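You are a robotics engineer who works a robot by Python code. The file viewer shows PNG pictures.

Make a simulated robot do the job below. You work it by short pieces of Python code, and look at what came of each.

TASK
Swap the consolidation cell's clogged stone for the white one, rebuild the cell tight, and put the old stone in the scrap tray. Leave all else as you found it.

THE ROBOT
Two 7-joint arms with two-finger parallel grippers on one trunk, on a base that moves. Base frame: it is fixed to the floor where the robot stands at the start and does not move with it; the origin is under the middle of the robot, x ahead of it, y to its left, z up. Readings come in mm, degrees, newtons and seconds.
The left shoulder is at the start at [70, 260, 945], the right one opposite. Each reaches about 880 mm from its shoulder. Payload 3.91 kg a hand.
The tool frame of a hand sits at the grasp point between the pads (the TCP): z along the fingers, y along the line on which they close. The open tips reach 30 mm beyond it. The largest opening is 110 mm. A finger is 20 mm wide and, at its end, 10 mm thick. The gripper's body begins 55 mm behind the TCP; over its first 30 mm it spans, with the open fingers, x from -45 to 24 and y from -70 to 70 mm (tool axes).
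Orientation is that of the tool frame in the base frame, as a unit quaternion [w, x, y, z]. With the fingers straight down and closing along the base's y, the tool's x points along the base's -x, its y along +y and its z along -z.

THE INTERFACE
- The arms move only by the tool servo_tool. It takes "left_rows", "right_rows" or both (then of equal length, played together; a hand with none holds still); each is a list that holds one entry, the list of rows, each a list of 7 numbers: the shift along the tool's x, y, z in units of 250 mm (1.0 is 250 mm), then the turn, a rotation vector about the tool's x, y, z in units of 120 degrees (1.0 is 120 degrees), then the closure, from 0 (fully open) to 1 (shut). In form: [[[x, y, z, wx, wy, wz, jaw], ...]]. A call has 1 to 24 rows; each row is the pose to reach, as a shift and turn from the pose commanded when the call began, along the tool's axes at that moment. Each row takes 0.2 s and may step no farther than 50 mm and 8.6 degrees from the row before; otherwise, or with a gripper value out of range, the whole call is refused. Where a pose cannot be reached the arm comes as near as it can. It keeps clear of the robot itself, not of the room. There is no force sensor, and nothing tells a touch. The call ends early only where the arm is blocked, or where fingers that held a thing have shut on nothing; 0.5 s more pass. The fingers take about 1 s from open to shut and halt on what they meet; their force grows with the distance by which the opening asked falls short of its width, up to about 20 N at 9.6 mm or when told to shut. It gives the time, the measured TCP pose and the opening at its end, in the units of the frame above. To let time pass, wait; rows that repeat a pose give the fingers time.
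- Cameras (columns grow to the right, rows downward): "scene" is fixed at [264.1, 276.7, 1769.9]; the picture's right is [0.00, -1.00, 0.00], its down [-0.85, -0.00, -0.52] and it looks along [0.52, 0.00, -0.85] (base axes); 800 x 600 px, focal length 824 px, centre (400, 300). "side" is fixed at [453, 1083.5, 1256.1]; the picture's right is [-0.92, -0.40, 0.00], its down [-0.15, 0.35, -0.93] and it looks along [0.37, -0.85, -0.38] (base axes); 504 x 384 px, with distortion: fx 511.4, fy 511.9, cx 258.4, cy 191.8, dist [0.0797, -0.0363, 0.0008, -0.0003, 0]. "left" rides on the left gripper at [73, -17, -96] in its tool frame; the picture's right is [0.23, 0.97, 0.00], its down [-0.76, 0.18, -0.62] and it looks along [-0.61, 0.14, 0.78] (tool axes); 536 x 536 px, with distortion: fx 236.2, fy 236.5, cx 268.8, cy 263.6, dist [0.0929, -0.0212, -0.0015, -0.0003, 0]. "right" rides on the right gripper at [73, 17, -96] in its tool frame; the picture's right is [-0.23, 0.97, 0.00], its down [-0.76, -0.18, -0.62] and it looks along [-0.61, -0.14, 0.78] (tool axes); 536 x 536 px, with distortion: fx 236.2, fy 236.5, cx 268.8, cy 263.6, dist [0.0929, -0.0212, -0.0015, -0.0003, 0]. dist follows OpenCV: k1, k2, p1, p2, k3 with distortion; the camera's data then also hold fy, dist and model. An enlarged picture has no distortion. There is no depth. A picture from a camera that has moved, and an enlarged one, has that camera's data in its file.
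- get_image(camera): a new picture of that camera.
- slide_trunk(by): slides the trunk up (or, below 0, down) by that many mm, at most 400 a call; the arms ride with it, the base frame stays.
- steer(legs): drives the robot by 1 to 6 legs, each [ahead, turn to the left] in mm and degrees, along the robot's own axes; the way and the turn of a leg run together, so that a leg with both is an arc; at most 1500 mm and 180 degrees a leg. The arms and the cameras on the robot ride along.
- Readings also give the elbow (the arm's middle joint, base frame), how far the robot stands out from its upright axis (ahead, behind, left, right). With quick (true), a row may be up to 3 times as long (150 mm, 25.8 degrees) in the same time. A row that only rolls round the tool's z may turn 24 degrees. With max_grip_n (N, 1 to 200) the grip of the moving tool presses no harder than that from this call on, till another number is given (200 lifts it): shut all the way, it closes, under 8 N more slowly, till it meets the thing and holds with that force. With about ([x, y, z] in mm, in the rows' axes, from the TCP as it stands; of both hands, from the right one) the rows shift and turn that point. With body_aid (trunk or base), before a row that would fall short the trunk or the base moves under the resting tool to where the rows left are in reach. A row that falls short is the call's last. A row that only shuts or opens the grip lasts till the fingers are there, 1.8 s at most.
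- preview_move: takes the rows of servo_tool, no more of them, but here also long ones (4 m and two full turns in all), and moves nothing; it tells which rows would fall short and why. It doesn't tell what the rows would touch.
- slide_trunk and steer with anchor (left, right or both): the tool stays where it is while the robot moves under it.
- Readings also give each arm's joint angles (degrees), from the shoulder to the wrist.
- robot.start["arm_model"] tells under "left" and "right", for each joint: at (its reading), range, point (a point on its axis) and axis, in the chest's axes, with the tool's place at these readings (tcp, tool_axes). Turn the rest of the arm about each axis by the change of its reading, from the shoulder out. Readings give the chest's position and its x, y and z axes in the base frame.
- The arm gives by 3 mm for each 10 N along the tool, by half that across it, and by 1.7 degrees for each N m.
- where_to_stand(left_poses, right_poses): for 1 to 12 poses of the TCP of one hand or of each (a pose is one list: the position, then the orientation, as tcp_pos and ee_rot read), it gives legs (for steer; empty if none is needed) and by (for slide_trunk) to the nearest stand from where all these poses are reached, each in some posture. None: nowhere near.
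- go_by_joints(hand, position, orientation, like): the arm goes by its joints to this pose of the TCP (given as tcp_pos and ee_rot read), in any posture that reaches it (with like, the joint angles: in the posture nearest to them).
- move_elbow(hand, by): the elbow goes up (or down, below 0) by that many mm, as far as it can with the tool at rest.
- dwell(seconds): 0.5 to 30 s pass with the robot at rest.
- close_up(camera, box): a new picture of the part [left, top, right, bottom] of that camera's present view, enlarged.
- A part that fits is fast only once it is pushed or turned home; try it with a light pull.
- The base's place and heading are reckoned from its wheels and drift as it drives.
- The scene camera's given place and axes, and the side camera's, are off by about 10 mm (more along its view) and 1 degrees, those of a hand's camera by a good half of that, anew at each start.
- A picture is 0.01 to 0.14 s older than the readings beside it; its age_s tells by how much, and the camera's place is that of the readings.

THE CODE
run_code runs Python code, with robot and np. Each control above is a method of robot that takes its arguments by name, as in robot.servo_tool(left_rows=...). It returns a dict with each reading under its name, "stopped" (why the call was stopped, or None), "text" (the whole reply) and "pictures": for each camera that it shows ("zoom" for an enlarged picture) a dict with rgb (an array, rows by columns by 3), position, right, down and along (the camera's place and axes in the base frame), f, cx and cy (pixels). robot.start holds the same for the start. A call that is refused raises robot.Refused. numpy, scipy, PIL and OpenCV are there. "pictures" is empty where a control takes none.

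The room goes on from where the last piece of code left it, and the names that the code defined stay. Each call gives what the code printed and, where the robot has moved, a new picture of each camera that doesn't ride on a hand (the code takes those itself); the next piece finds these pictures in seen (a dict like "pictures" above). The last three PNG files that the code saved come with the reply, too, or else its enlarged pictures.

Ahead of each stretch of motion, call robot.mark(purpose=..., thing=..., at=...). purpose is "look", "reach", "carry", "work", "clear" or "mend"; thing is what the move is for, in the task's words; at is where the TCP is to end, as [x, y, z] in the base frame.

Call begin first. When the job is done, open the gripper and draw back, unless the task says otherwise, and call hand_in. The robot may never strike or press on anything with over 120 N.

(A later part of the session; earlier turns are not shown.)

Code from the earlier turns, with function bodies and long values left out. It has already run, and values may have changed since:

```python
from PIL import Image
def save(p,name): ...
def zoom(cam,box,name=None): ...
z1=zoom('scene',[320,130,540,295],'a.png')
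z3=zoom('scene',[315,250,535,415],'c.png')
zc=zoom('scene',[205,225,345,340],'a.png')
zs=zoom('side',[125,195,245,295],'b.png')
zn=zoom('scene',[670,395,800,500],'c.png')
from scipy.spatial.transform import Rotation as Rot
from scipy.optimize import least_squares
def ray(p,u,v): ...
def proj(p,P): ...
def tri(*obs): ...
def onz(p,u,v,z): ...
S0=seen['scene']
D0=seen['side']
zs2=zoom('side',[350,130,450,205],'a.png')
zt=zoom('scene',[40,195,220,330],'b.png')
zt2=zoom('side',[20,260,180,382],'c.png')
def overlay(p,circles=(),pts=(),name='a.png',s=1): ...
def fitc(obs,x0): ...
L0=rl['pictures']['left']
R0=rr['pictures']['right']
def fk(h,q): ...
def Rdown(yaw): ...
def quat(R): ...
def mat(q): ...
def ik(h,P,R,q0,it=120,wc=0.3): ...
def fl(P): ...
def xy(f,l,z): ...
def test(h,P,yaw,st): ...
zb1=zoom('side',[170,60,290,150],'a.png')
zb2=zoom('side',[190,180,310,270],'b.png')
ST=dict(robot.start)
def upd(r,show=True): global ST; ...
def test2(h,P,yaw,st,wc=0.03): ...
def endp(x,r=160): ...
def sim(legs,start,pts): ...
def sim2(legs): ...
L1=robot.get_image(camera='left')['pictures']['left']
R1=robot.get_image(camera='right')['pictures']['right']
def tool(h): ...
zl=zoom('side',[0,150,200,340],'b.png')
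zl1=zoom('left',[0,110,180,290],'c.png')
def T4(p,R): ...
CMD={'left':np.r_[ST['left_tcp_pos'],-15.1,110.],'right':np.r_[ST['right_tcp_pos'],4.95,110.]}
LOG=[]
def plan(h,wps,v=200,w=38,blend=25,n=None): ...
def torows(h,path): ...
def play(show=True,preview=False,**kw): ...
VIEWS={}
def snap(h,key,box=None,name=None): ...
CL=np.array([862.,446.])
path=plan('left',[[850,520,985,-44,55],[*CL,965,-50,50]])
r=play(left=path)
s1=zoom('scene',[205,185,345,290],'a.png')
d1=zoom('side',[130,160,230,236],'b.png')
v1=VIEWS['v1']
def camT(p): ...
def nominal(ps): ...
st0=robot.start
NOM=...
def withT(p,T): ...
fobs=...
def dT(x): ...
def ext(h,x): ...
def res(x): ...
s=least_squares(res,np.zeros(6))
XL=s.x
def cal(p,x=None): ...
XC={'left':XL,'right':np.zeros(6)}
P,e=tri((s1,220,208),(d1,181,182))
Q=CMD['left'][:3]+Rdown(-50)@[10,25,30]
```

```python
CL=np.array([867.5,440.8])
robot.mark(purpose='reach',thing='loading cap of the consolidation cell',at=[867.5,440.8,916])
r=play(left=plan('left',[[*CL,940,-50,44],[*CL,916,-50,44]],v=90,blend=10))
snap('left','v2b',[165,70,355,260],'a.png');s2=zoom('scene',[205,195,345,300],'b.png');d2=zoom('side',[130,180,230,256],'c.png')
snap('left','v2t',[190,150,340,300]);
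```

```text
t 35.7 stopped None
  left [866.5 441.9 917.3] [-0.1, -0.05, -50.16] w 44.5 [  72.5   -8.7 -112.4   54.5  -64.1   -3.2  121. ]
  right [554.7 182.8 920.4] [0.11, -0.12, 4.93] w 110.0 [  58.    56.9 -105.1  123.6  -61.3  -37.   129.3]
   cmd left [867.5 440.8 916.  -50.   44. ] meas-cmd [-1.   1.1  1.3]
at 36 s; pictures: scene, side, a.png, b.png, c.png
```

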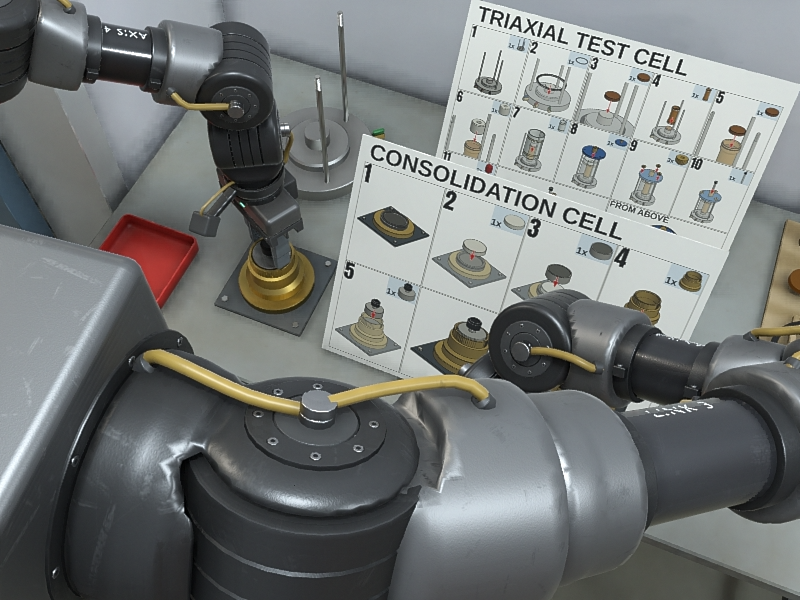

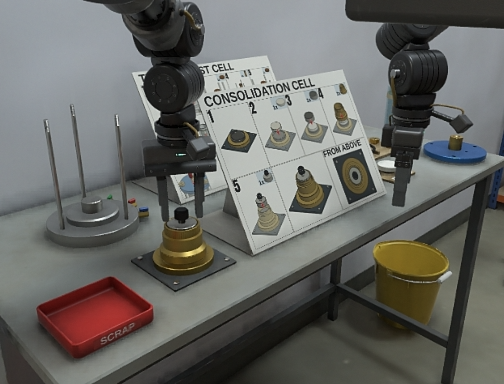

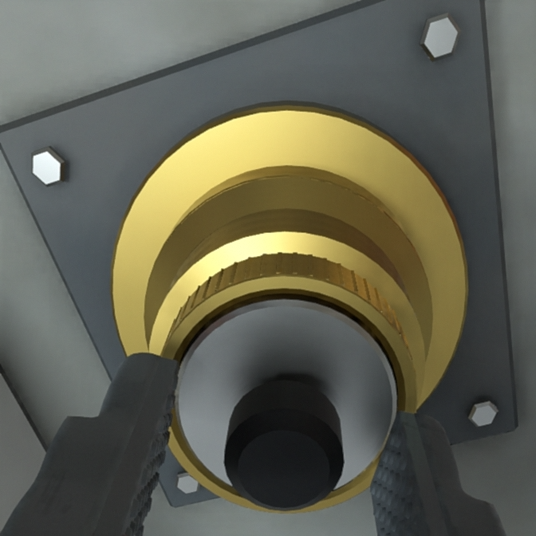

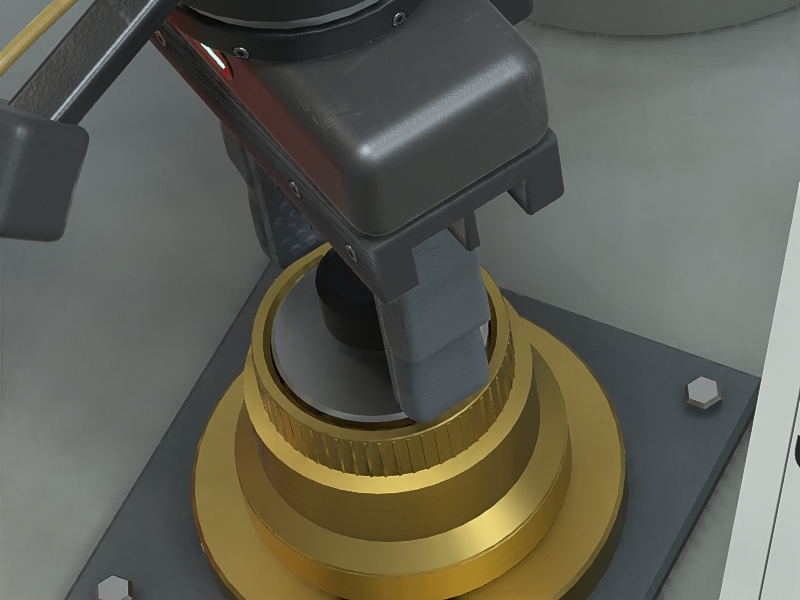

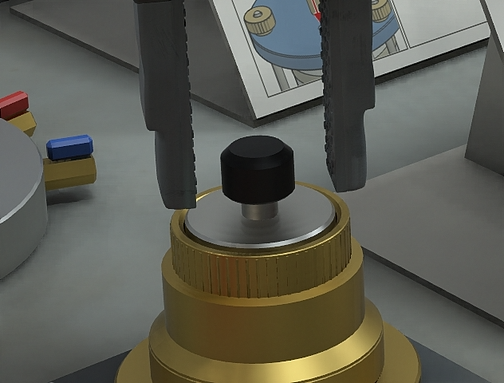

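```python
# observations: (picture, kind, uv, feature)
OBS=[]
def ob(p,cam,**f):
    for k,uv in f.items(): OBS.append((p,cam,np.array(uv,float),k,None))
ob(zc,'scene',b0=(139,382),b1=(506,517),b2=(677,200),k=(372,89))
ob(zs,'side',b0=(220,332),b1=(412,243),b3=(80,239),k=(237,54))
ob(d2,'side',k=(257,146))
ob(VIEWS['v0'],'left',b0=(187,243))
ob(VIEWS['v1b'],'left',b0=(414.5,91),b1=(80,200),b2=(196.5,485),b3=(461,420),k=(282,441))
ob(VIEWS['v2b'],'left',b0=(440,37),b1=(46.5,167),b3=(483.5,414),k=(283,469))
def fob(p,cam,uv,h,cmd,sx,sy): OBS.append((p,cam,np.array(uv,float),'f',(h,np.array(cmd,float),sx,sy)))
c1=VIEWS['v1t']['cmd'];c2=VIEWS['v2b']['cmd'];c0=VIEWS['v0']['cmd']
fob(VIEWS['v1t'],'left',(118,178),'left',c1,1,-1);fob(VIEWS['v1t'],'left',(434,250),'left',c1,1,1);fob(VIEWS['v1t'],'left',(397,343),'left',c1,-1,1)
zl1.update(cmd=c0,hand='left');L1.update(cmd=c0,hand='left')
fob(zl1,'left',(477,224),'left',c0,1,-1);fob(zl1,'left',(479,318),'left',c0,-1,-1);fob(L1,'left',(358,231),'left',c0,1,1);fob(L1,'left',(345,256),'left',c0,-1,1)
fob(s1,'scene',(220,208),'left',c1,1,1);fob(s2,'scene',(281,268),'left',c2,1,1)
fob(d1,'side',(181,182),'left',c1,1,1);fob(d2,'side',(195,208),'left',c2,1,1);fob(d1,'side',(345,166),'left',c1,1,-1);fob(d2,'side',(337,192),'left',c2,1,-1)
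fob(zl,'side',(246,256),'left',c0,-1,-1) if False else None
def fixed(p,x):
    T=camT(p);T[:3,3]+=x[:3];T[:3,:3]=Rot.from_rotvec(np.radians(x[3:])).as_matrix()@T[:3,:3];return withT(p,T)
def unpack(x): return dict(left=x[:6],right=x[6:12],scene=x[12:18],side=x[18:24]),x[24:]
def feat(g,k,e):
    cx,cy,zb,a,s,zk,fx,fy=g
    if k=='k': return np.array([cx,cy,zk])
    if k=='f':
        h,c,sx,sy=e;return c[:3]+Rdown(c[3])@[sx*(10+fx),sy*(c[4]/2+fy),30]
    t=np.radians(a+135+90*int(k[1]));return np.array([cx+s/2**.5*np.cos(t),cy+s/2**.5*np.sin(t),zb])
def bres(x):
    X,g=unpack(x);r=[]
    for p,cam,uv,k,e in OBS:
        q=cal(p,X[cam]) if cam in('left','right') else fixed(p,X[cam]);P=feat(g,k,e)
        r.append((proj(q,P)[0]-uv)/p['f']*((P-q['position'])@q['along'])/0.3)
    pr=np.r_[[4]*3,[.5]*3,[4]*3,[.5]*3,[15]*3,[1.2]*3,[15]*3,[1.2]*3]
    return np.r_[np.concatenate(r),x[:24]/pr,g[6]/.7,g[7]/1]
def bundle():
    global XB,XC,G
    s=least_squares(bres,XB);XB=s.x;XC,G=unpack(XB)
    sd=np.sqrt(np.diag(np.linalg.inv(s.jac.T@s.jac)))
    for k in XC: print(k,np.round(XC[k],2).tolist())
    print('G',np.round(G,2).tolist(),'sd',np.round(sd[24:],2).tolist());print(s.fun[:2*len(OBS)]*.3)
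XB=np.r_[np.zeros(24),867.5,440.8,813,-21.7,103,902,0,0];bundle()
```

```text
left [0.28, 3.37, -0.89, 0.4, 0.11, -0.38]
right [0.0, -0.0, 0.0, 0.0, -0.0, -0.0]
scene [-5.67, 4.16, 8.54, -1.14, 0.3, 0.51]
side [-20.39, 9.9, 3.67, 0.49, 0.75, 1.19]
G [868.78, 440.62, 808.18, -21.04, 106.3, 901.0, -0.38, 1.23] sd [0.22, 0.21, 0.4, 0.09, 0.24, 0.31, 0.12, 0.13]
[ 0.   0.   0.   0.1 -0.1 -0.  -0.2  0.   0.1  0.   0.2 -0.1  0.1 -0.2 -0.4  0.1 -0.1  0.2  0.  -0.1 -0.   0.1  0.2  0.1  0.3  0.  -0.2  0.2  0.3  0.1 -0.1
 -0.2 -0.3 -0.2 -0.4 -0.  -0.1  0.3  0.   0.1  0.  -0.1  0.1 -0.1 -0.   0.  -0.   0.2  0.3 -0.1 -0.2 -0.2 -0.1 -0.   0.3 -0.1  0.3 -0.3 -0.1  0.2  0.4 -0.3
 -0.3  0.4]
at 36 s; pictures: none, as the robot has not moved
```

```python
def sc(p): return fixed(p,XC['scene'])
def sd_(p): return fixed(p,XC['side'])
def cellfit():
    A,B=sc(zc),sd_(zs);c=list(G[:2])
    print('collar top',fitc([(A,[(264,150),(501,150),(383,247)]),(B,[(170,108),(306,108),(238,138)])],c+[876,30]))
    print('cap top',fitc([(A,[(284,148),(481,146),(383,229)]),(B,[(181,106),(296,106),(238,131)])],c+[876,25]))
    print('collar mid top',fitc([(A,[(257,188),(521,185),(390,294)]),(B,[(163,141),(317,140),(240,175)])],c+[860,33]))
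    print('collar skirt top',fitc([(A,[(249,250),(555,245),(400,371)]),(B,[(154,200),(333,198),(243,240)])],c+[835,40]))
    print('collar skirt bottom',fitc([(A,[(403,396),(556,275)]),(B,[(156,225),(333,222),(243,267)])],c+[820,40]))
    print('base top',fitc([(A,[(211,285),(606,275),(410,445)]),(B,[(129,232),(362,230),(245,286)])],c+[817,52]))
    print('plate bottom corner',tri((A,86,421),(B,216,372)),tri((A,531,585),(B,447,262)))
    print('tray',tri((sc(zt),186,358),(sd_(zt2),168,265)),tri((sc(zt),510,485),(sd_(zt2),413,150)))
    print('stone top',tri((sc(zn),491,259),(sd_(zs2),196,175)))
    print('board',fl(tri((sc(z1),156,14),(sd_(zb1),110,148))[0]),fl(tri((sc(z3),25,356),(sd_(zb2),268,316))[0]),fl(tri((sc(S0),631,464),(sd_(D0),386,194))[0]),'cell',fl([*c,0]))
cellfit()
CL=np.array([868.7,440.6])
robot.mark(purpose='reach',thing='loading cap of the consolidation cell',at=[868.7,440.6,916])
r=play(left=[[*CL,916,-50,34],[*CL,916,-50,13]])
snap('left','cap_g',[190,150,340,300],'a.png')
robot.mark(purpose='carry',thing='loading cap of the consolidation cell',at=[868.7,440.6,951])
r=play(left=plan('left',[[*CL,951,-50,None]],v=60))
snap('left','cap_h',[165,70,355,260],'b.png');d3=zoom('side',[130,170,230,246],'c.png')
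```

```text
collar top (array([868.8, 440.7, 875.4,  29.9]), np.float64(0.44))
cap top (array([868.6, 440.6, 876.2,  24.9]), np.float64(0.56))
collar mid top (array([868.6, 440.8, 859.7,  33.7]), np.float64(0.41))
collar skirt top (array([868.8, 440.5, 831.7,  39.8]), np.float64(0.5))
collar skirt bottom (array([869. , 440.8, 818.2,  39.4]), np.float64(0.52))
base top (array([868.2, 440.4, 816.2,  52. ]), np.float64(0.34))
plate bottom corner (array([831.4, 523.9, 799.3]), [0.0, 0.0]) (array([785.9, 403.5, 798.2]), [0.1, 0.1])
tray (array([862.4, 705.5, 822.7]), [1.5, 1.5]) (array([818.8, 598.6, 823.3]), [1.0, 1.0])
stone top (array([ 640.1, -161.3,  821.9]), [1.4, 1.4])
board [ 722.6  633.2 1065.5] [572.4 631.6 804.3] [578.7 209.6 798.4] cell [641.7 732.9   0. ]
t 36.3 stopped None
  left [867.3 440.4 916.3] [-0.1, -0.05, -50.16] w 23.2 [  72.4   -8.9 -112.5   54.   -64.    -3.   120.7]
  right [554.7 182.8 920.4] [0.11, -0.12, 4.93] w 110.0 [  57.9   56.9 -105.1  123.6  -61.3  -37.   129.3]
   cmd left [868.7 440.6 916.  -50.   13. ] meas-cmd [-1.4 -0.2  0.3]
t 37.4 stopped None
  left [869.  440.8 950.8] [0.0, 0.0, -50.16] w 23.2 [  75.8   -6.8 -109.2   60.4  -67.8   -3.9  123.9]
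  right [554.9 182.7 920.4] [0.11, -0.12, 4.93] w 110.0 [  58.    56.9 -105.1  123.6  -61.3  -37.   129.3]
   cmd left [868.7 440.6 951.  -50.   13. ] meas-cmd [ 0.3  0.2 -0.2]
at 37 s; pictures: scene, side, a.png, b.png, c.png
```

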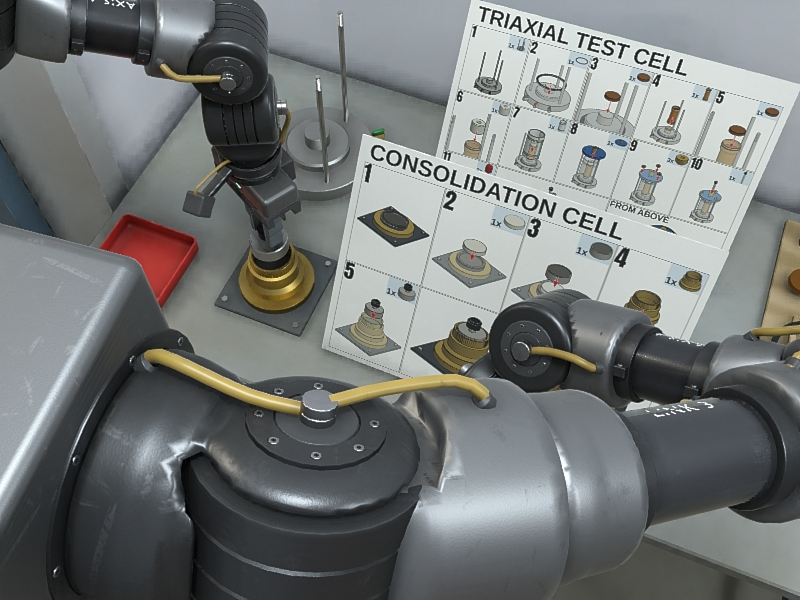

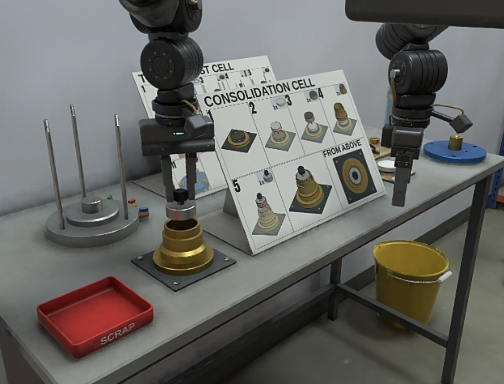

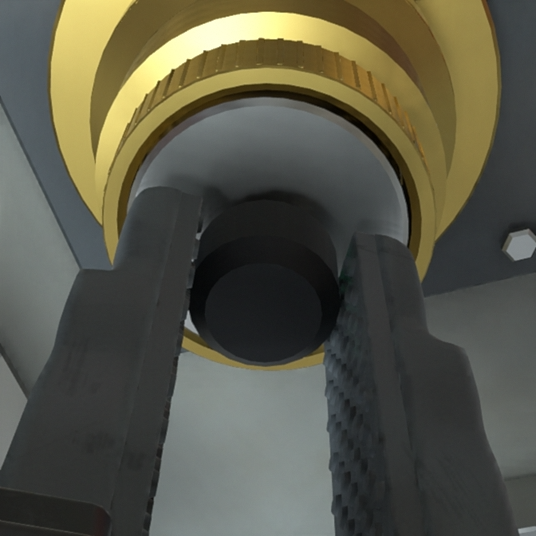

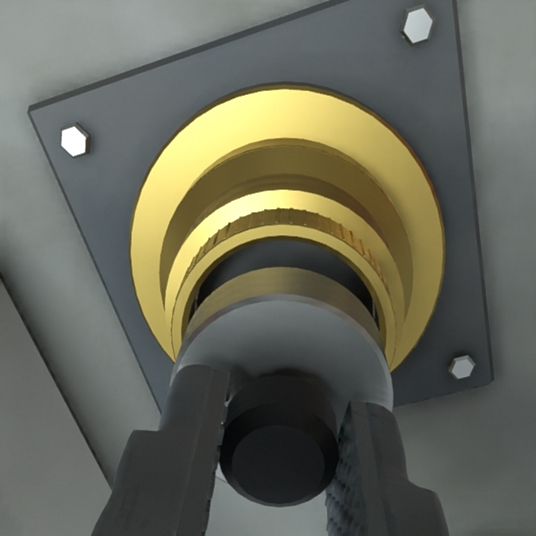

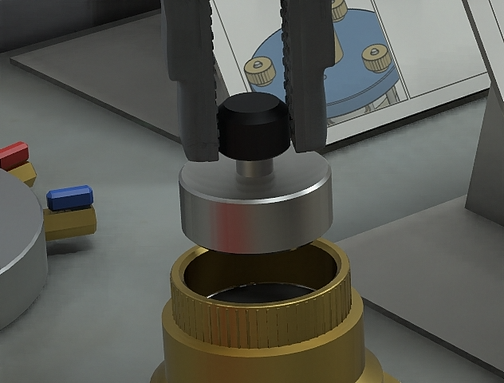

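```python
def fitz(p,uvs,c,z0,r=None):
    # circle on known axis: height (and radius)
    def res(x):
        rr=x[1] if r is None else r;t=np.linspace(0,2*np.pi,2881)
        q=proj(p,np.stack([c[0]+rr*np.cos(t),c[1]+rr*np.sin(t),x[0]+0*t],1));o=[]
        for uv in uvs:
            P=onz(p,*uv,x[0]);o.append(np.sign(np.hypot(P[0]-c[0],P[1]-c[1])-rr)*np.min(np.linalg.norm(q-uv,axis=1)))
        return o
    s=least_squares(res,[z0,25] if r is None else [z0],diff_step=1e-4);return s.x,s.fun
print('cap top',fitz(sd_(d3),[(178,170),(332,170),(255,205)],CL,911),'bottom',fitz(sd_(d3),[(257,254)],CL,892,25))
V=cal(VIEWS['v1f'])
for uv,z in [((401,135),823),((409,0),823),((530,115),823),((322,66),804),((336,211),804),((0,26),799),((60,0),799),((480,345),799),((530,235),799)]: print(uv,fl(onz(V,*uv,z)))
for uv in [(47,304),(400,440),(238,43),(318,200)]: print(uv,fl(onz(sc(S0),*uv,799)))
print('rods',[fl(tri((sc(S0),*a),(sd_(D0),*b))[0]) for a,b in [((318,78),(117,115)),((258,33),(46,120))]])
PC=xy(628,830,0)[:2];PK=xy(722,858,0)[:2];PR=xy(538,760,0)[:2]
overlay(sc(S0),circles=[(*PC,799,25),(*PK,799,40),(*PR,799,28)],name='a.png')
```

```text
cap top (array([910.1,  25.4]), array([ 1.2, -1.4,  0.7])) bottom (array([892.3]), array([-0.1]))
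(401, 135) [638.7 854.6 823. ]
(409, 0) [558.9 851.  823. ]
(530, 115) [652.5 950.5 823. ]
(322, 66) [576.1 796.4 804. ]
(336, 211) [706.3 799.2 804. ]
(0, 26) [497.  563.6 799. ]
(60, 0) [496.2 617.4 799. ]
(480, 345) [1039.8 1021.5  799. ]
(530, 235) [ 802.2 1018.1  799. ]
(47, 304) [ 487.8 1007.5  799. ]
(400, 440) [495.9 486.9 799. ]
(238, 43) [1045.7 1014.9  799. ]
(318, 200) [797.5 745.7 799. ]
rods [array([ 816.9,  738.2, 1028. ]), array([ 859.2,  845.6, 1028.5])]
at 37 s; pictures: a.png
```

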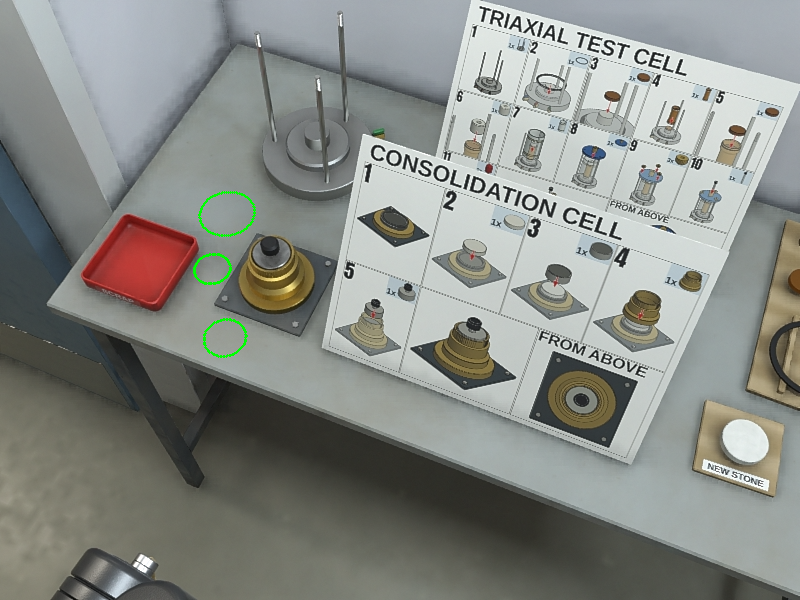

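```python
PC=xy(540,790,0)[:2];PR=xy(539,700,0)[:2]
robot.mark(purpose='carry',thing='loading cap of the consolidation cell',at=[*map(float,PC),857.5])
r=play(left=plan('left',[[*PC,940,-50,None],[*PC,857.5,-50,None]],v=130,blend=40))
snap('left','cap_p',[165,100,355,290],'a.png');d4=zoom('side',[150,240,270,331],'b.png')
```

```text
t 39.7 stopped None
  left [795.4 530.  859.5] [-0.06, -0.15, -50.16] w 23.2 [  65.3    4.8 -113.2   79.1  -60.5  -19.7  129.2]
  right [554.8 182.9 920.5] [0.11, -0.12, 4.93] w 110.0 [  57.9   56.9 -105.1  123.6  -61.2  -37.1  129.2]
   cmd left [795.7 531.6 857.5 -50.   13. ] meas-cmd [-0.3 -1.6  2. ]
at 40 s; pictures: scene, side, a.png, b.png
```

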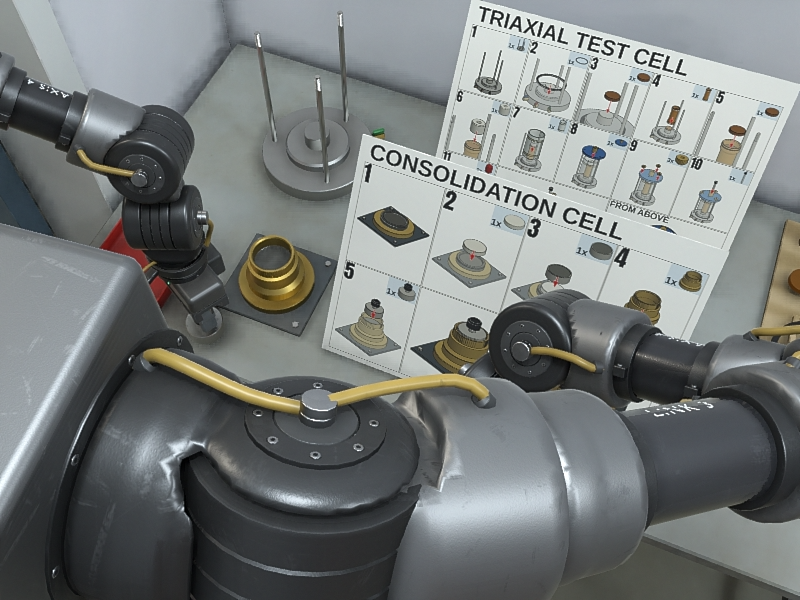

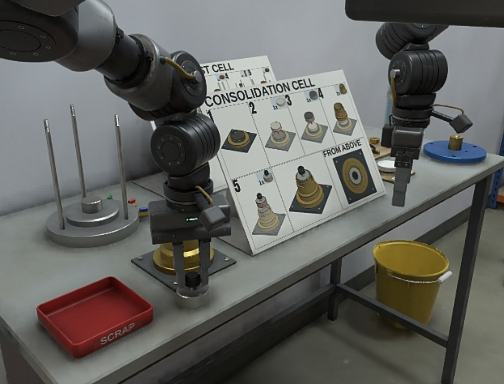

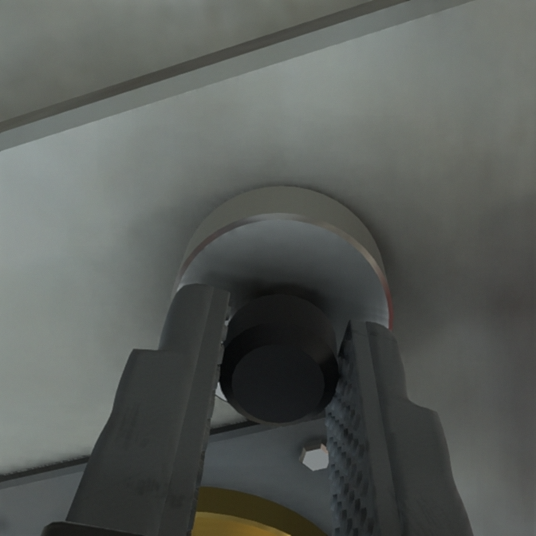

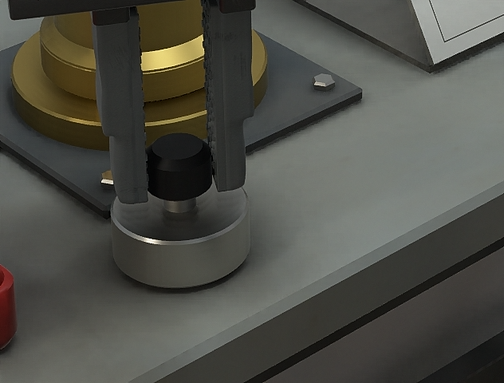

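```python
robot.mark(purpose='clear',thing='loading cap of the consolidation cell',at=[*map(float,PC),857.5])
r=play(left=[[*PC,857.5,-50,44]],show=False)
snap('left','cap_r',[165,100,355,290])
robot.mark(purpose='reach',thing='collar of the consolidation cell',at=[*map(float,CL),892.5])
path=plan('left',[[*PC,928,-95,60],[*CL,928,-195,80],[*CL,892.5,-220,80]],v=130,w=41,blend=20)
print(len(path))
r=play(left=path);print(r['text'].split('\n')[11:13])
snap('left','v3b',[150,50,380,280],'a.png');s3=zoom('scene',[205,215,345,320],'b.png');d5=zoom('side',[130,195,230,271],'c.png')
```

```text
22
t 45.5 stopped None
  left [866.9 439.6 892. ] [-0.11, -0.04, 139.65] w 79.4 [  73.3  -12.2 -124.6   51.7  -55.8    4.9  -44.6]
  right [554.7 182.9 920.5] [0.11, -0.12, 4.93] w 110.0 [  57.9   56.9 -105.1  123.6  -61.3  -37.1  129.2]
   cmd left [ 868.7  440.6  892.5 -220.    80. ] meas-cmd [-1.8 -1.  -0.5]
["left joints allow a turn about the tool's z of: [140.0, -300.0]", 'trunk travel left (down, up): [-920.0, 20.0]']
at 45 s; pictures: scene, side, a.png, b.png, c.png
```

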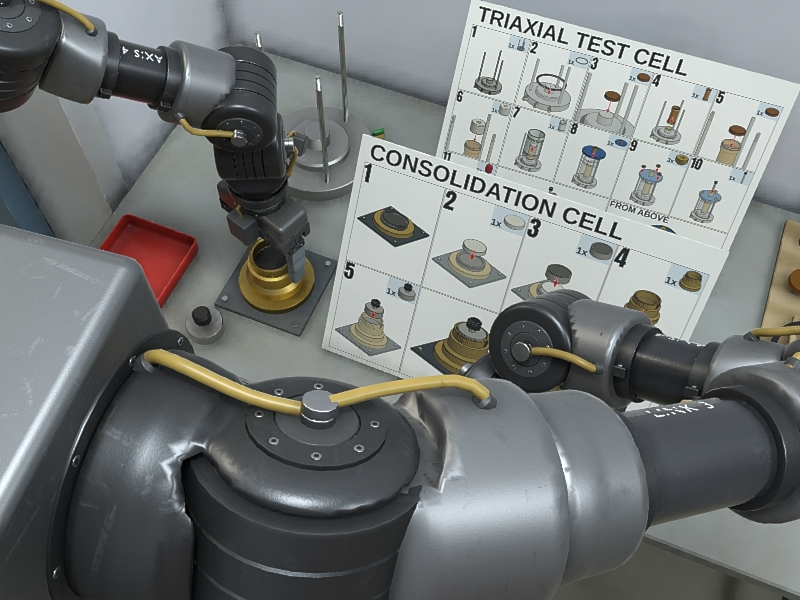

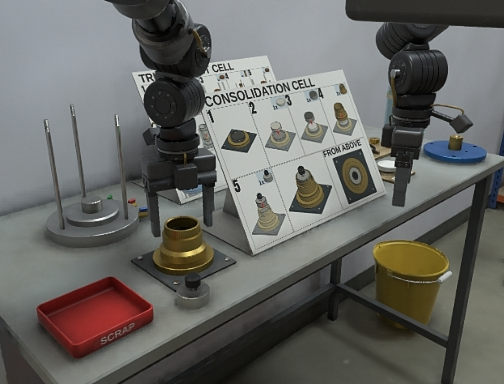

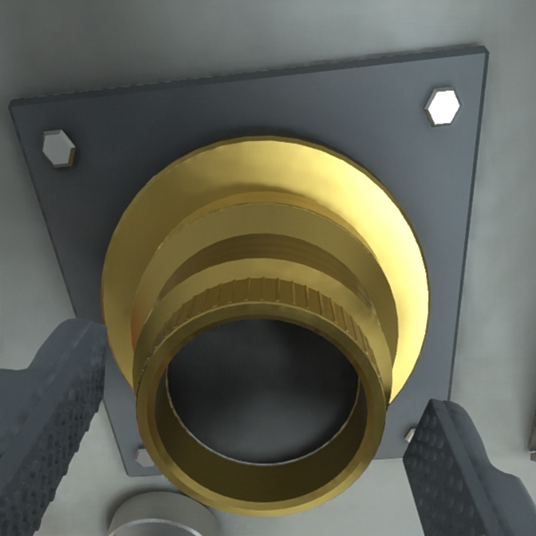

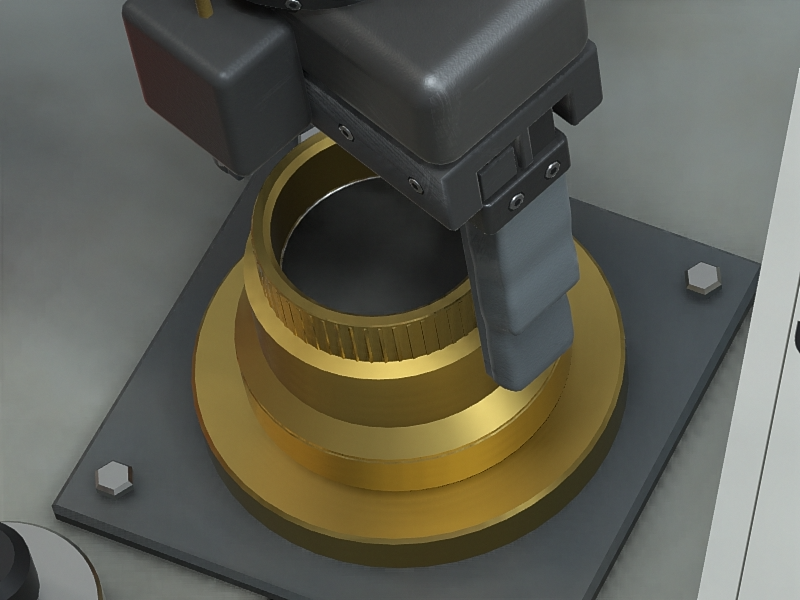

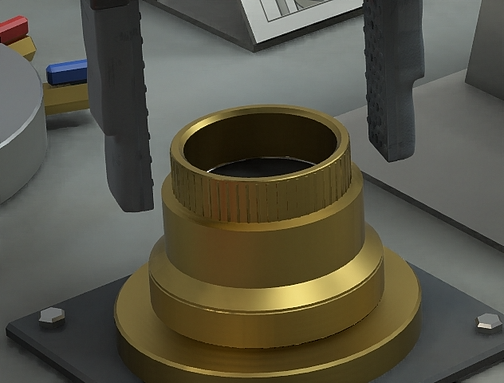

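```python
print(proj(cal(VIEWS['v3b']),[feat(G,'b2',None),feat(G,'b3',None)]))
ob(VIEWS['v3b'],'left',b2=(443,106),b3=(57,146))
ob(VIEWS['cap_h'],'left',b0=(418,25),b1=(74,140.5),b3=(462,368))
ob(VIEWS['cap_p'],'left',b0=(317,459))
bundle()
s3r=zoom('scene',[215,235,345,332]);d5r=d5
```

```text
[[448.2 105.1]
 [ 61.1 148.4]]
left [0.27, 2.66, -1.44, 0.13, 0.23, -0.45]
right [-0.0, 0.0, 0.0, 0.0, 0.0, -0.0]
scene [-9.88, 1.15, 11.64, -1.0, 0.22, 0.54]
side [-25.35, 12.96, 5.55, 0.55, 0.62, 1.32]
G [869.06, 441.09, 807.62, -21.04, 106.98, 900.98, -0.32, 1.43] sd [0.1, 0.11, 0.29, 0.07, 0.17, 0.25, 0.12, 0.11]
[-0.1  0.1 -0.   0.1  0.  -0.1 -0.4 -0.1 -0.1  0.1  0.2 -0.2  0.1 -0.1 -0.7  0.1 -0.4  0.2  0.3  0.1  0.  -0.  -0.1 -0.  -0.   0.3 -0.3  0.3  0.7  0.2  0.1
 -0.4 -0.4 -0.4 -0.3 -0.1  0.5  0.2 -0.1  0.   0.1 -0.1  0.1 -0.  -0.1  0.1 -0.1  0.3  0.2 -0.2 -0.4 -0.3  0.   0.1  0.5 -0.1  0.3 -0.2  0.1  0.   0.5 -0.2
 -0.   0.1  0.6 -0.4  0.2  0.4  0.   0.2  0.3 -0.1 -0.2 -0.4 -1.3  0.3]
at 45 s; pictures: 070_zoom.png
```

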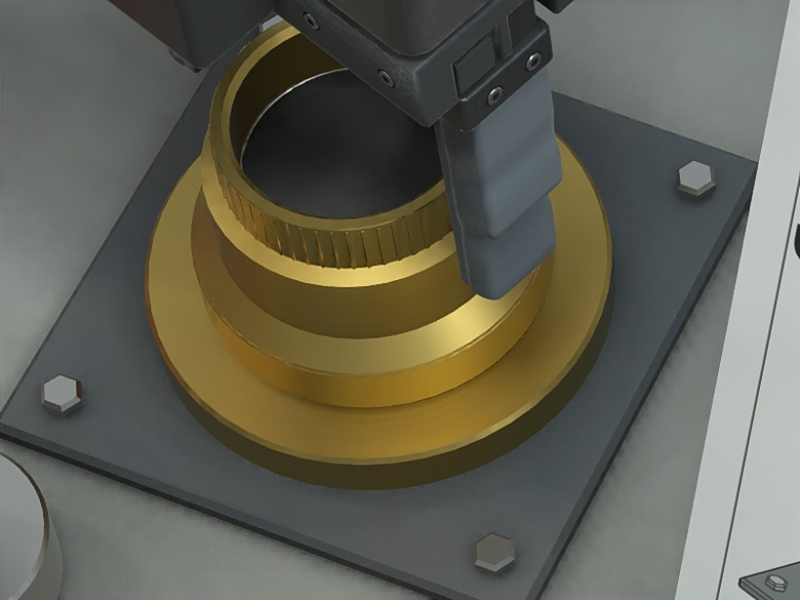

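```python
CL=np.array([869.0,441.0])
robot.mark(purpose='reach',thing='collar of the consolidation cell',at=[869,441,892.5])
r=play(left=[[*CL,892.5,-220,70],[*CL,892.5,-220,45]])
snap('left','k0',[150,50,380,280]);dk0=zoom('side',[130,195,230,271])
robot.mark(purpose='work',thing='collar of the consolidation cell',at=[869,441,893])
r=play(left=plan('left',[[*CL,893,-130,None]],w=41))
snap('left','k1',[150,50,380,280],'a.png');sk1=zoom('scene',[215,235,345,332],'b.png');dk1=zoom('side',[130,195,230,271])
Image.fromarray(np.hstack([dk0['rgb'],dk1['rgb']])).save('c.png')
Image.fromarray(np.hstack([VIEWS['k0']['rgb'],VIEWS['k1']['rgb']])).save('a.png')
```

```text
t 46.5 stopped None
  left [868.2 439.9 893.3] [-0.11, -0.04, 140.12] w 58.4 [  73.3  -12.3 -124.6   51.2  -55.8    5.1  -44.4]
  right [554.6 182.8 920.5] [0.11, -0.12, 4.93] w 110.0 [  57.9   56.9 -105.1  123.6  -61.3  -37.1  129.2]
   cmd left [ 869.   441.   892.5 -220.    45. ] meas-cmd [-0.8 -1.1  0.8]
t 49.2 stopped None
  left [869.7 441.5 894.1] [-0.1, 0.05, -129.95] w 57.8 [ 64.7  -9.3 -98.5  43.7 -69.  -14.2  27.5]
  right [554.4 183.3 920.7] [-0.0, -0.11, 4.93] w 110.0 [  57.9   56.9 -105.1  123.6  -61.3  -37.   129.2]
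   cmd left [ 869.  441.  893. -130.   45.] meas-cmd [0.7 0.5 1.1]
at 49 s; pictures: scene, side, b.png, c.png, a.png
```

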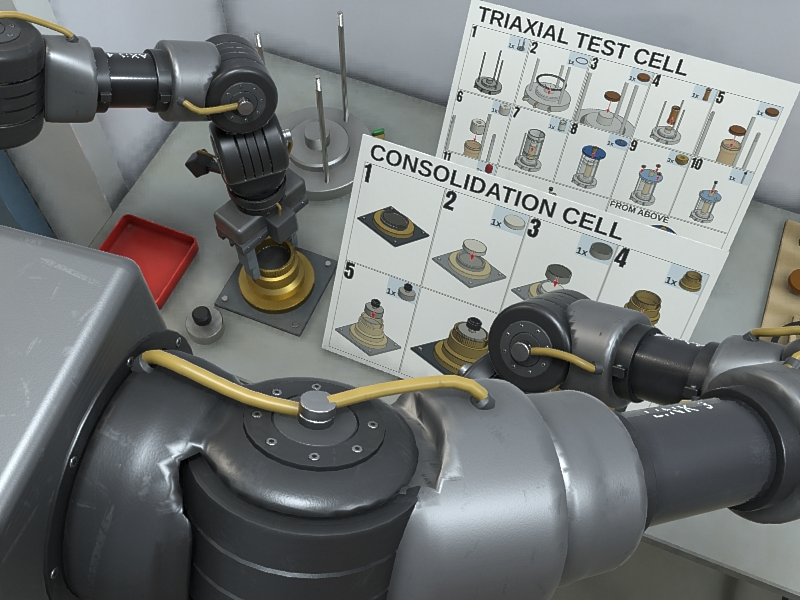

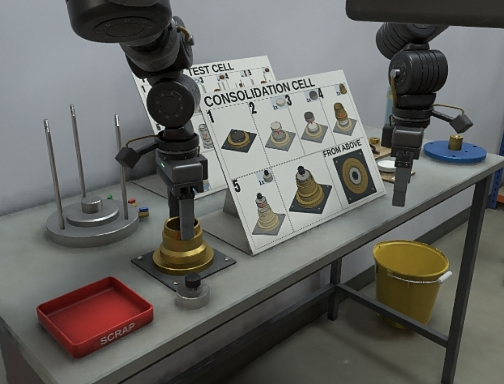

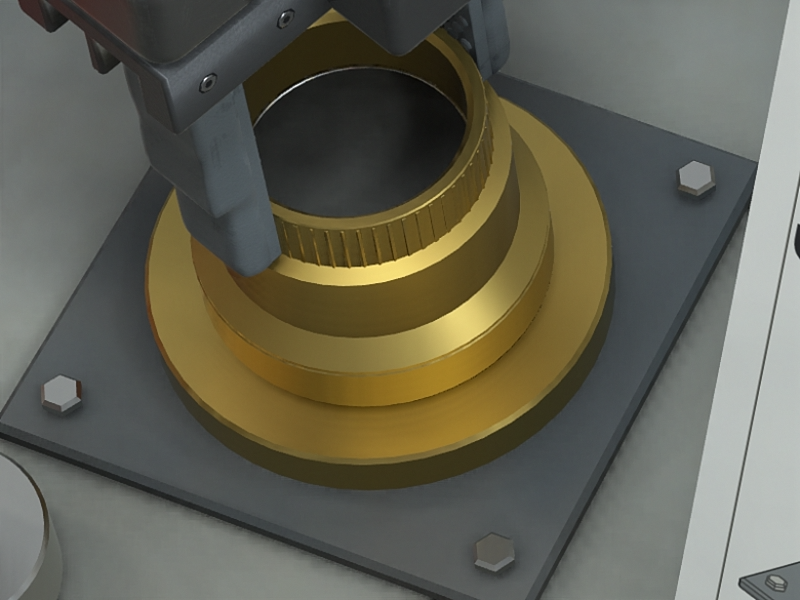

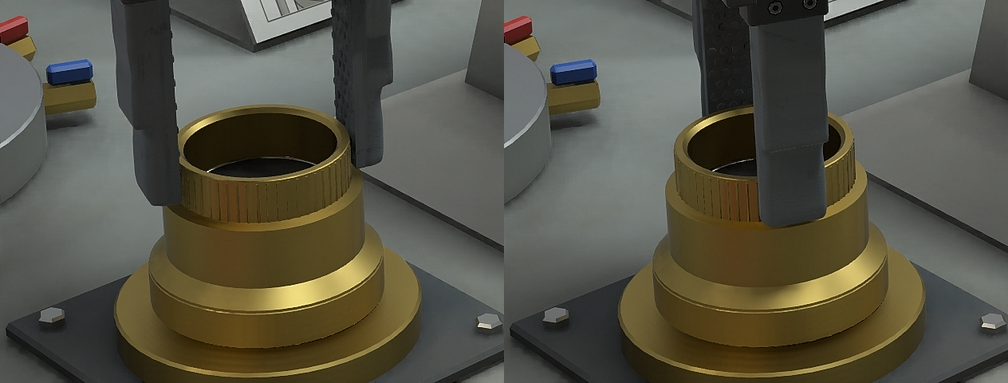

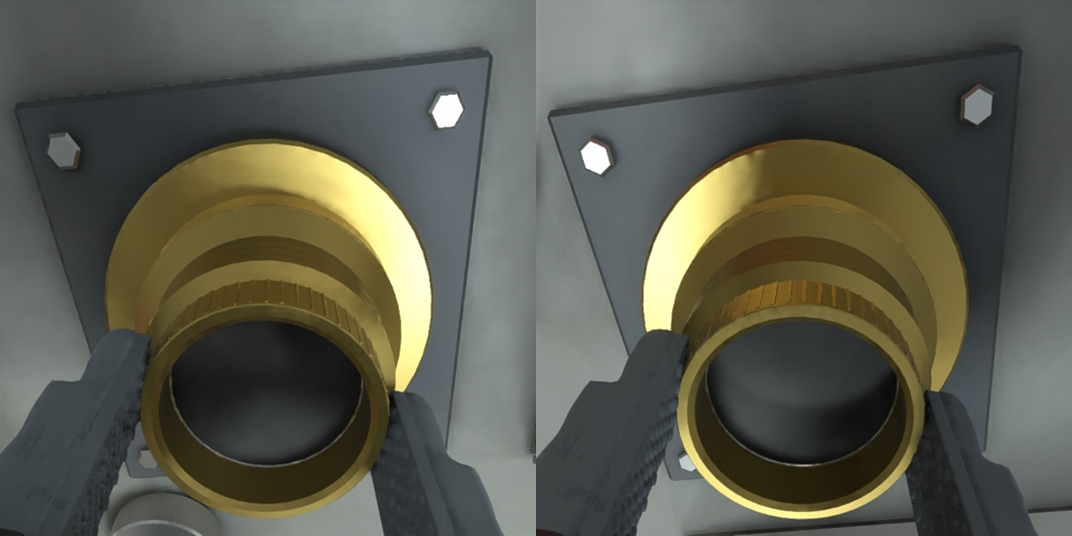

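```python
from scipy.ndimage import map_coordinates, gaussian_filter1d
def handpose(p,**b):
    def res(x):
        q=dict(p);q['cmd']=p['cmd']+np.r_[x,0]
        return np.concatenate([proj(cal(q),feat(G,k,None))[0]-uv for k,uv in b.items()])
    s=least_squares(res,np.zeros(4));return np.round(s.x,2).tolist(),s.fun
print(handpose(VIEWS['v3b'],b2=(443,106),b3=(57,146)))
print(handpose(VIEWS['k0'],b2=(447.5,110),b3=(62,149)))
print(handpose(VIEWS['k1'],b3=(978-536,106),b0=(595-536,157)))
def unwrap(p,r,zs,angs,c=None):
    c=CL if c is None else c
    A,Z=np.meshgrid(np.radians(angs),zs)
    q=proj(p,np.stack([c[0]+r*np.cos(A).ravel(),c[1]+r*np.sin(A).ravel(),Z.ravel()],1))
    return np.stack([map_coordinates(p['rgb'][...,k].astype(float),[q[:,1],q[:,0]],order=1).reshape(A.shape) for k in range(3)],-1)
zz=np.arange(885,810,-.1)
def prof(p,a0,a1,r=39.8): return gaussian_filter1d(unwrap(p,r,zz,np.arange(a0,a1,.5)).mean((1,2)),3,order=1)
def rise(pa,pb,a0,a1,zr=(812,838)):
    a=prof(pa,a0,a1);b=prof(pb,a0,a1);m=(zz>zr[0])&(zz<zr[1]);sh=np.arange(-1,6,.02)
    c=[np.corrcoef(a[m],np.interp(zz[m]+s,zz[::-1],b[::-1]))[0,1] for s in sh];return round(float(sh[np.argmax(c)]),2),round(float(max(c)),2)
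print('rise side',rise(sd_(dk0),sd_(dk1),95,150),rise(sd_(d5),sd_(dk0),95,150),'scene',rise(sc(s3r),sc(sk1),170,230))
im=[unwrap(sc(p),30,np.arange(877,858,-.15),np.arange(150,250,.125)) for p in (s3r,sk1)]
im+=[unwrap(cal(VIEWS[k]),30,np.arange(877,858,-.15),np.arange(-50,50,.125)+193+VIEWS[k]['cmd'][3]) for k in ('k0','k1')]
Image.fromarray(np.clip(np.vstack(im)*1.6,0,255).astype(np.uint8)).save('a.png')
```

```text
([-0.23, -0.67, 0.85, 0.35], array([ 0., -0., -0.,  0.]))
([0.72, -0.32, 0.61, 0.45], array([ 0.,  0., -0.,  0.]))
([0.72, 1.06, 0.21, -1.09], array([ 0.,  0., -0.,  0.]))
rise side (0.46, 0.99) (0.0, 1.0) scene (0.44, 1.0)
at 49 s; pictures: a.png
```

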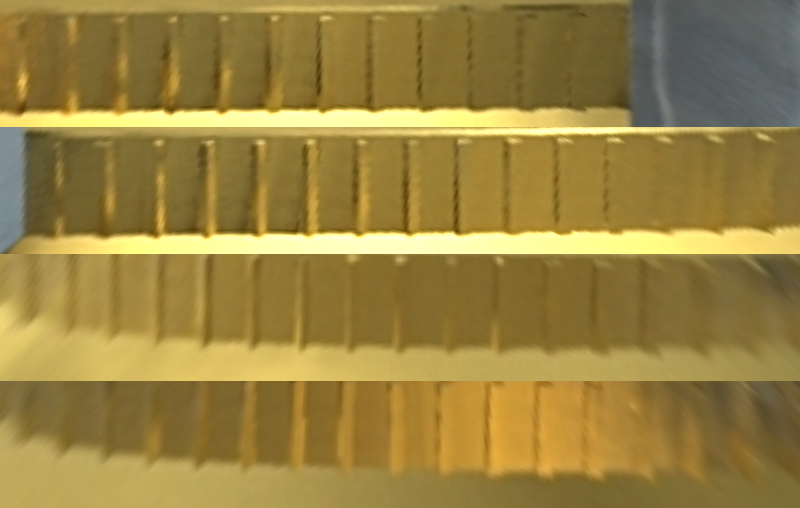

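```python
robot.mark(purpose='work',thing='collar of the consolidation cell',at=[869,441,895.3])
r=play(left=plan('left',[[*CL,895.3,-5,None]],w=42));print(r['text'].split('\n')[11:12])
snap('left','k2',[150,50,380,280],'a.png');sk2=zoom('scene',[215,235,345,332],'b.png');dk2=zoom('side',[130,195,230,271],'c.png')
print('rise side',rise(sd_(dk0),sd_(dk2),95,150),'scene',rise(sc(s3r),sc(sk2),170,230))
```

```text
t 52.8 stopped None
  left [866.6 440.4 895.8] [-0.0, 0.11, -4.93] w 57.8 [ 54.9  -8.5 -66.9  39.4 -75.6 -41.8 135.2]
  right [554.6 182.7 920.4] [0.11, -0.12, 4.93] w 110.0 [  57.9   56.9 -105.1  123.6  -61.3  -37.1  129.2]
   cmd left [869.  441.  895.3  -5.   45. ] meas-cmd [-2.4 -0.6  0.5]
["left joints allow a turn about the tool's z of: [360.0, -80.0]"]
rise side (1.16, 0.99) scene (1.16, 0.95)
at 53 s; pictures: scene, side, a.png, b.png, c.png
```

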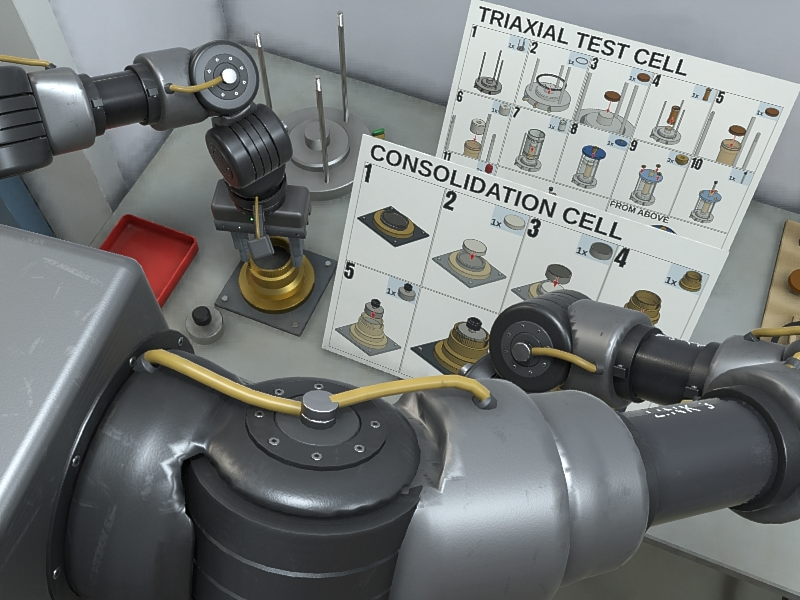

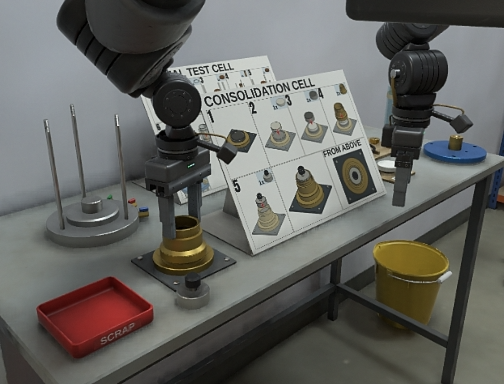

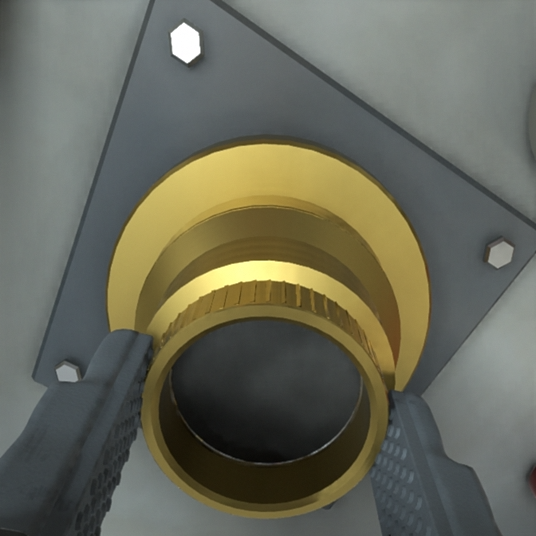

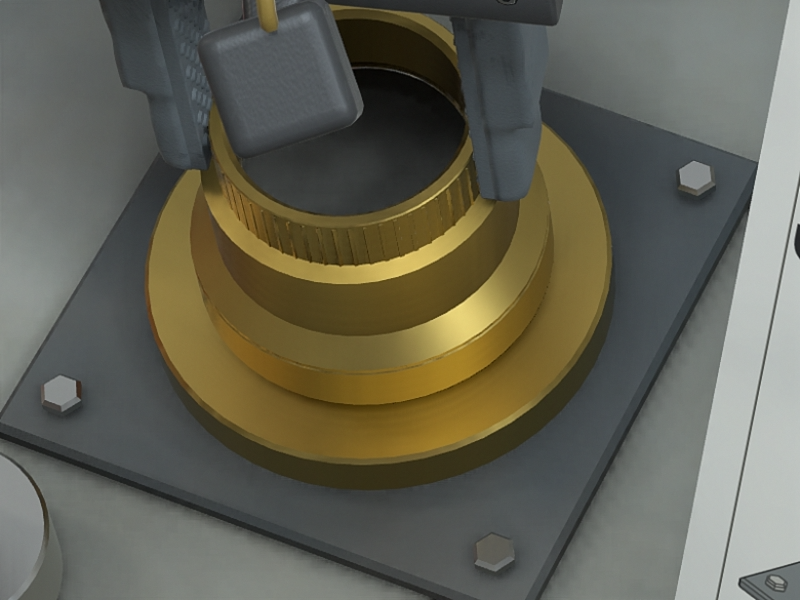

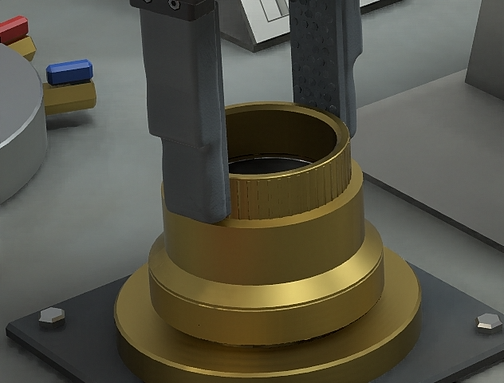

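```python
def roll(y0,y1,z,w,step):
    n=int(np.ceil(abs(y1-y0)/step));return [[*CL,z,y,w] for y in np.linspace(y0,y1,n+1)[1:]]
def regrip(y1,z):
    y0=CMD['left'][3];s=np.sign(y1-y0)
    rows=[[*CL,z,y0,74]]+roll(y0,y1,z,74,23)+[[*CL,z,y1,68],[*CL,z,y1,45]]
    robot.mark(purpose='reach',thing='collar of the consolidation cell',at=[*map(float,CL),z])
    return play(left=rows)
def look_collar(tag):
    snap('left',tag,[150,50,380,280],'a.png');s=zoom('scene',[215,235,345,332],'b.png');d=zoom('side',[130,195,230,271],'c.png')
    VIEWS[tag+'_s']=s;VIEWS[tag+'_d']=d
    print('rise side',rise(sd_(dk0),sd_(d),95,150),'scene',rise(sc(s3r),sc(s),170,230))
print(handpose(VIEWS['k2'],b1=(185,43),b0=(500,254),b2=(67,373)))
r=regrip(-220,893.7)
robot.mark(purpose='work',thing='collar of the consolidation cell',at=[869,441,897.2])
r=play(left=[[*CL,896,-212,45]]+roll(-212,-13,896,45,17)+[[*CL,897.2,-5,45]])
look_collar('k3')
```

```text
([-1.33, 0.24, -0.89, -0.54], array([ 0.4, -0.4, -0.5, -0.1,  0. ,  0.6]))
t 56.2 stopped None
  left [869.  439.6 894.3] [0.19, -0.18, 140.01] w 58.7 [  73.1  -12.1 -123.7   51.   -56.4    4.9  -45.3]
  right [554.6 182.9 920.5] [0.11, -0.12, 4.93] w 110.0 [  57.9   56.9 -105.1  123.5  -61.2  -37.1  129.2]
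   cmd left [ 869.   441.   893.7 -220.    45. ] meas-cmd [ 0.  -1.4  0.6]
t 59.4 stopped None
  left [866.8 440.5 896.9] [0.1, 0.35, -4.93] w 58.7 [ 54.8  -8.6 -66.3  38.9 -75.6 -42.3 134.7]
  right [554.3 182.7 920.4] [0.11, -0.12, 4.93] w 110.0 [  57.7   56.8 -105.2  123.3  -61.   -37.1  128.9]
   cmd left [869.  441.  897.2  -5.   45. ] meas-cmd [-2.2 -0.5 -0.3]
rise side (2.38, 0.98) scene (2.34, 0.92)
at 59 s; pictures: scene, side, a.png, b.png, c.png
```

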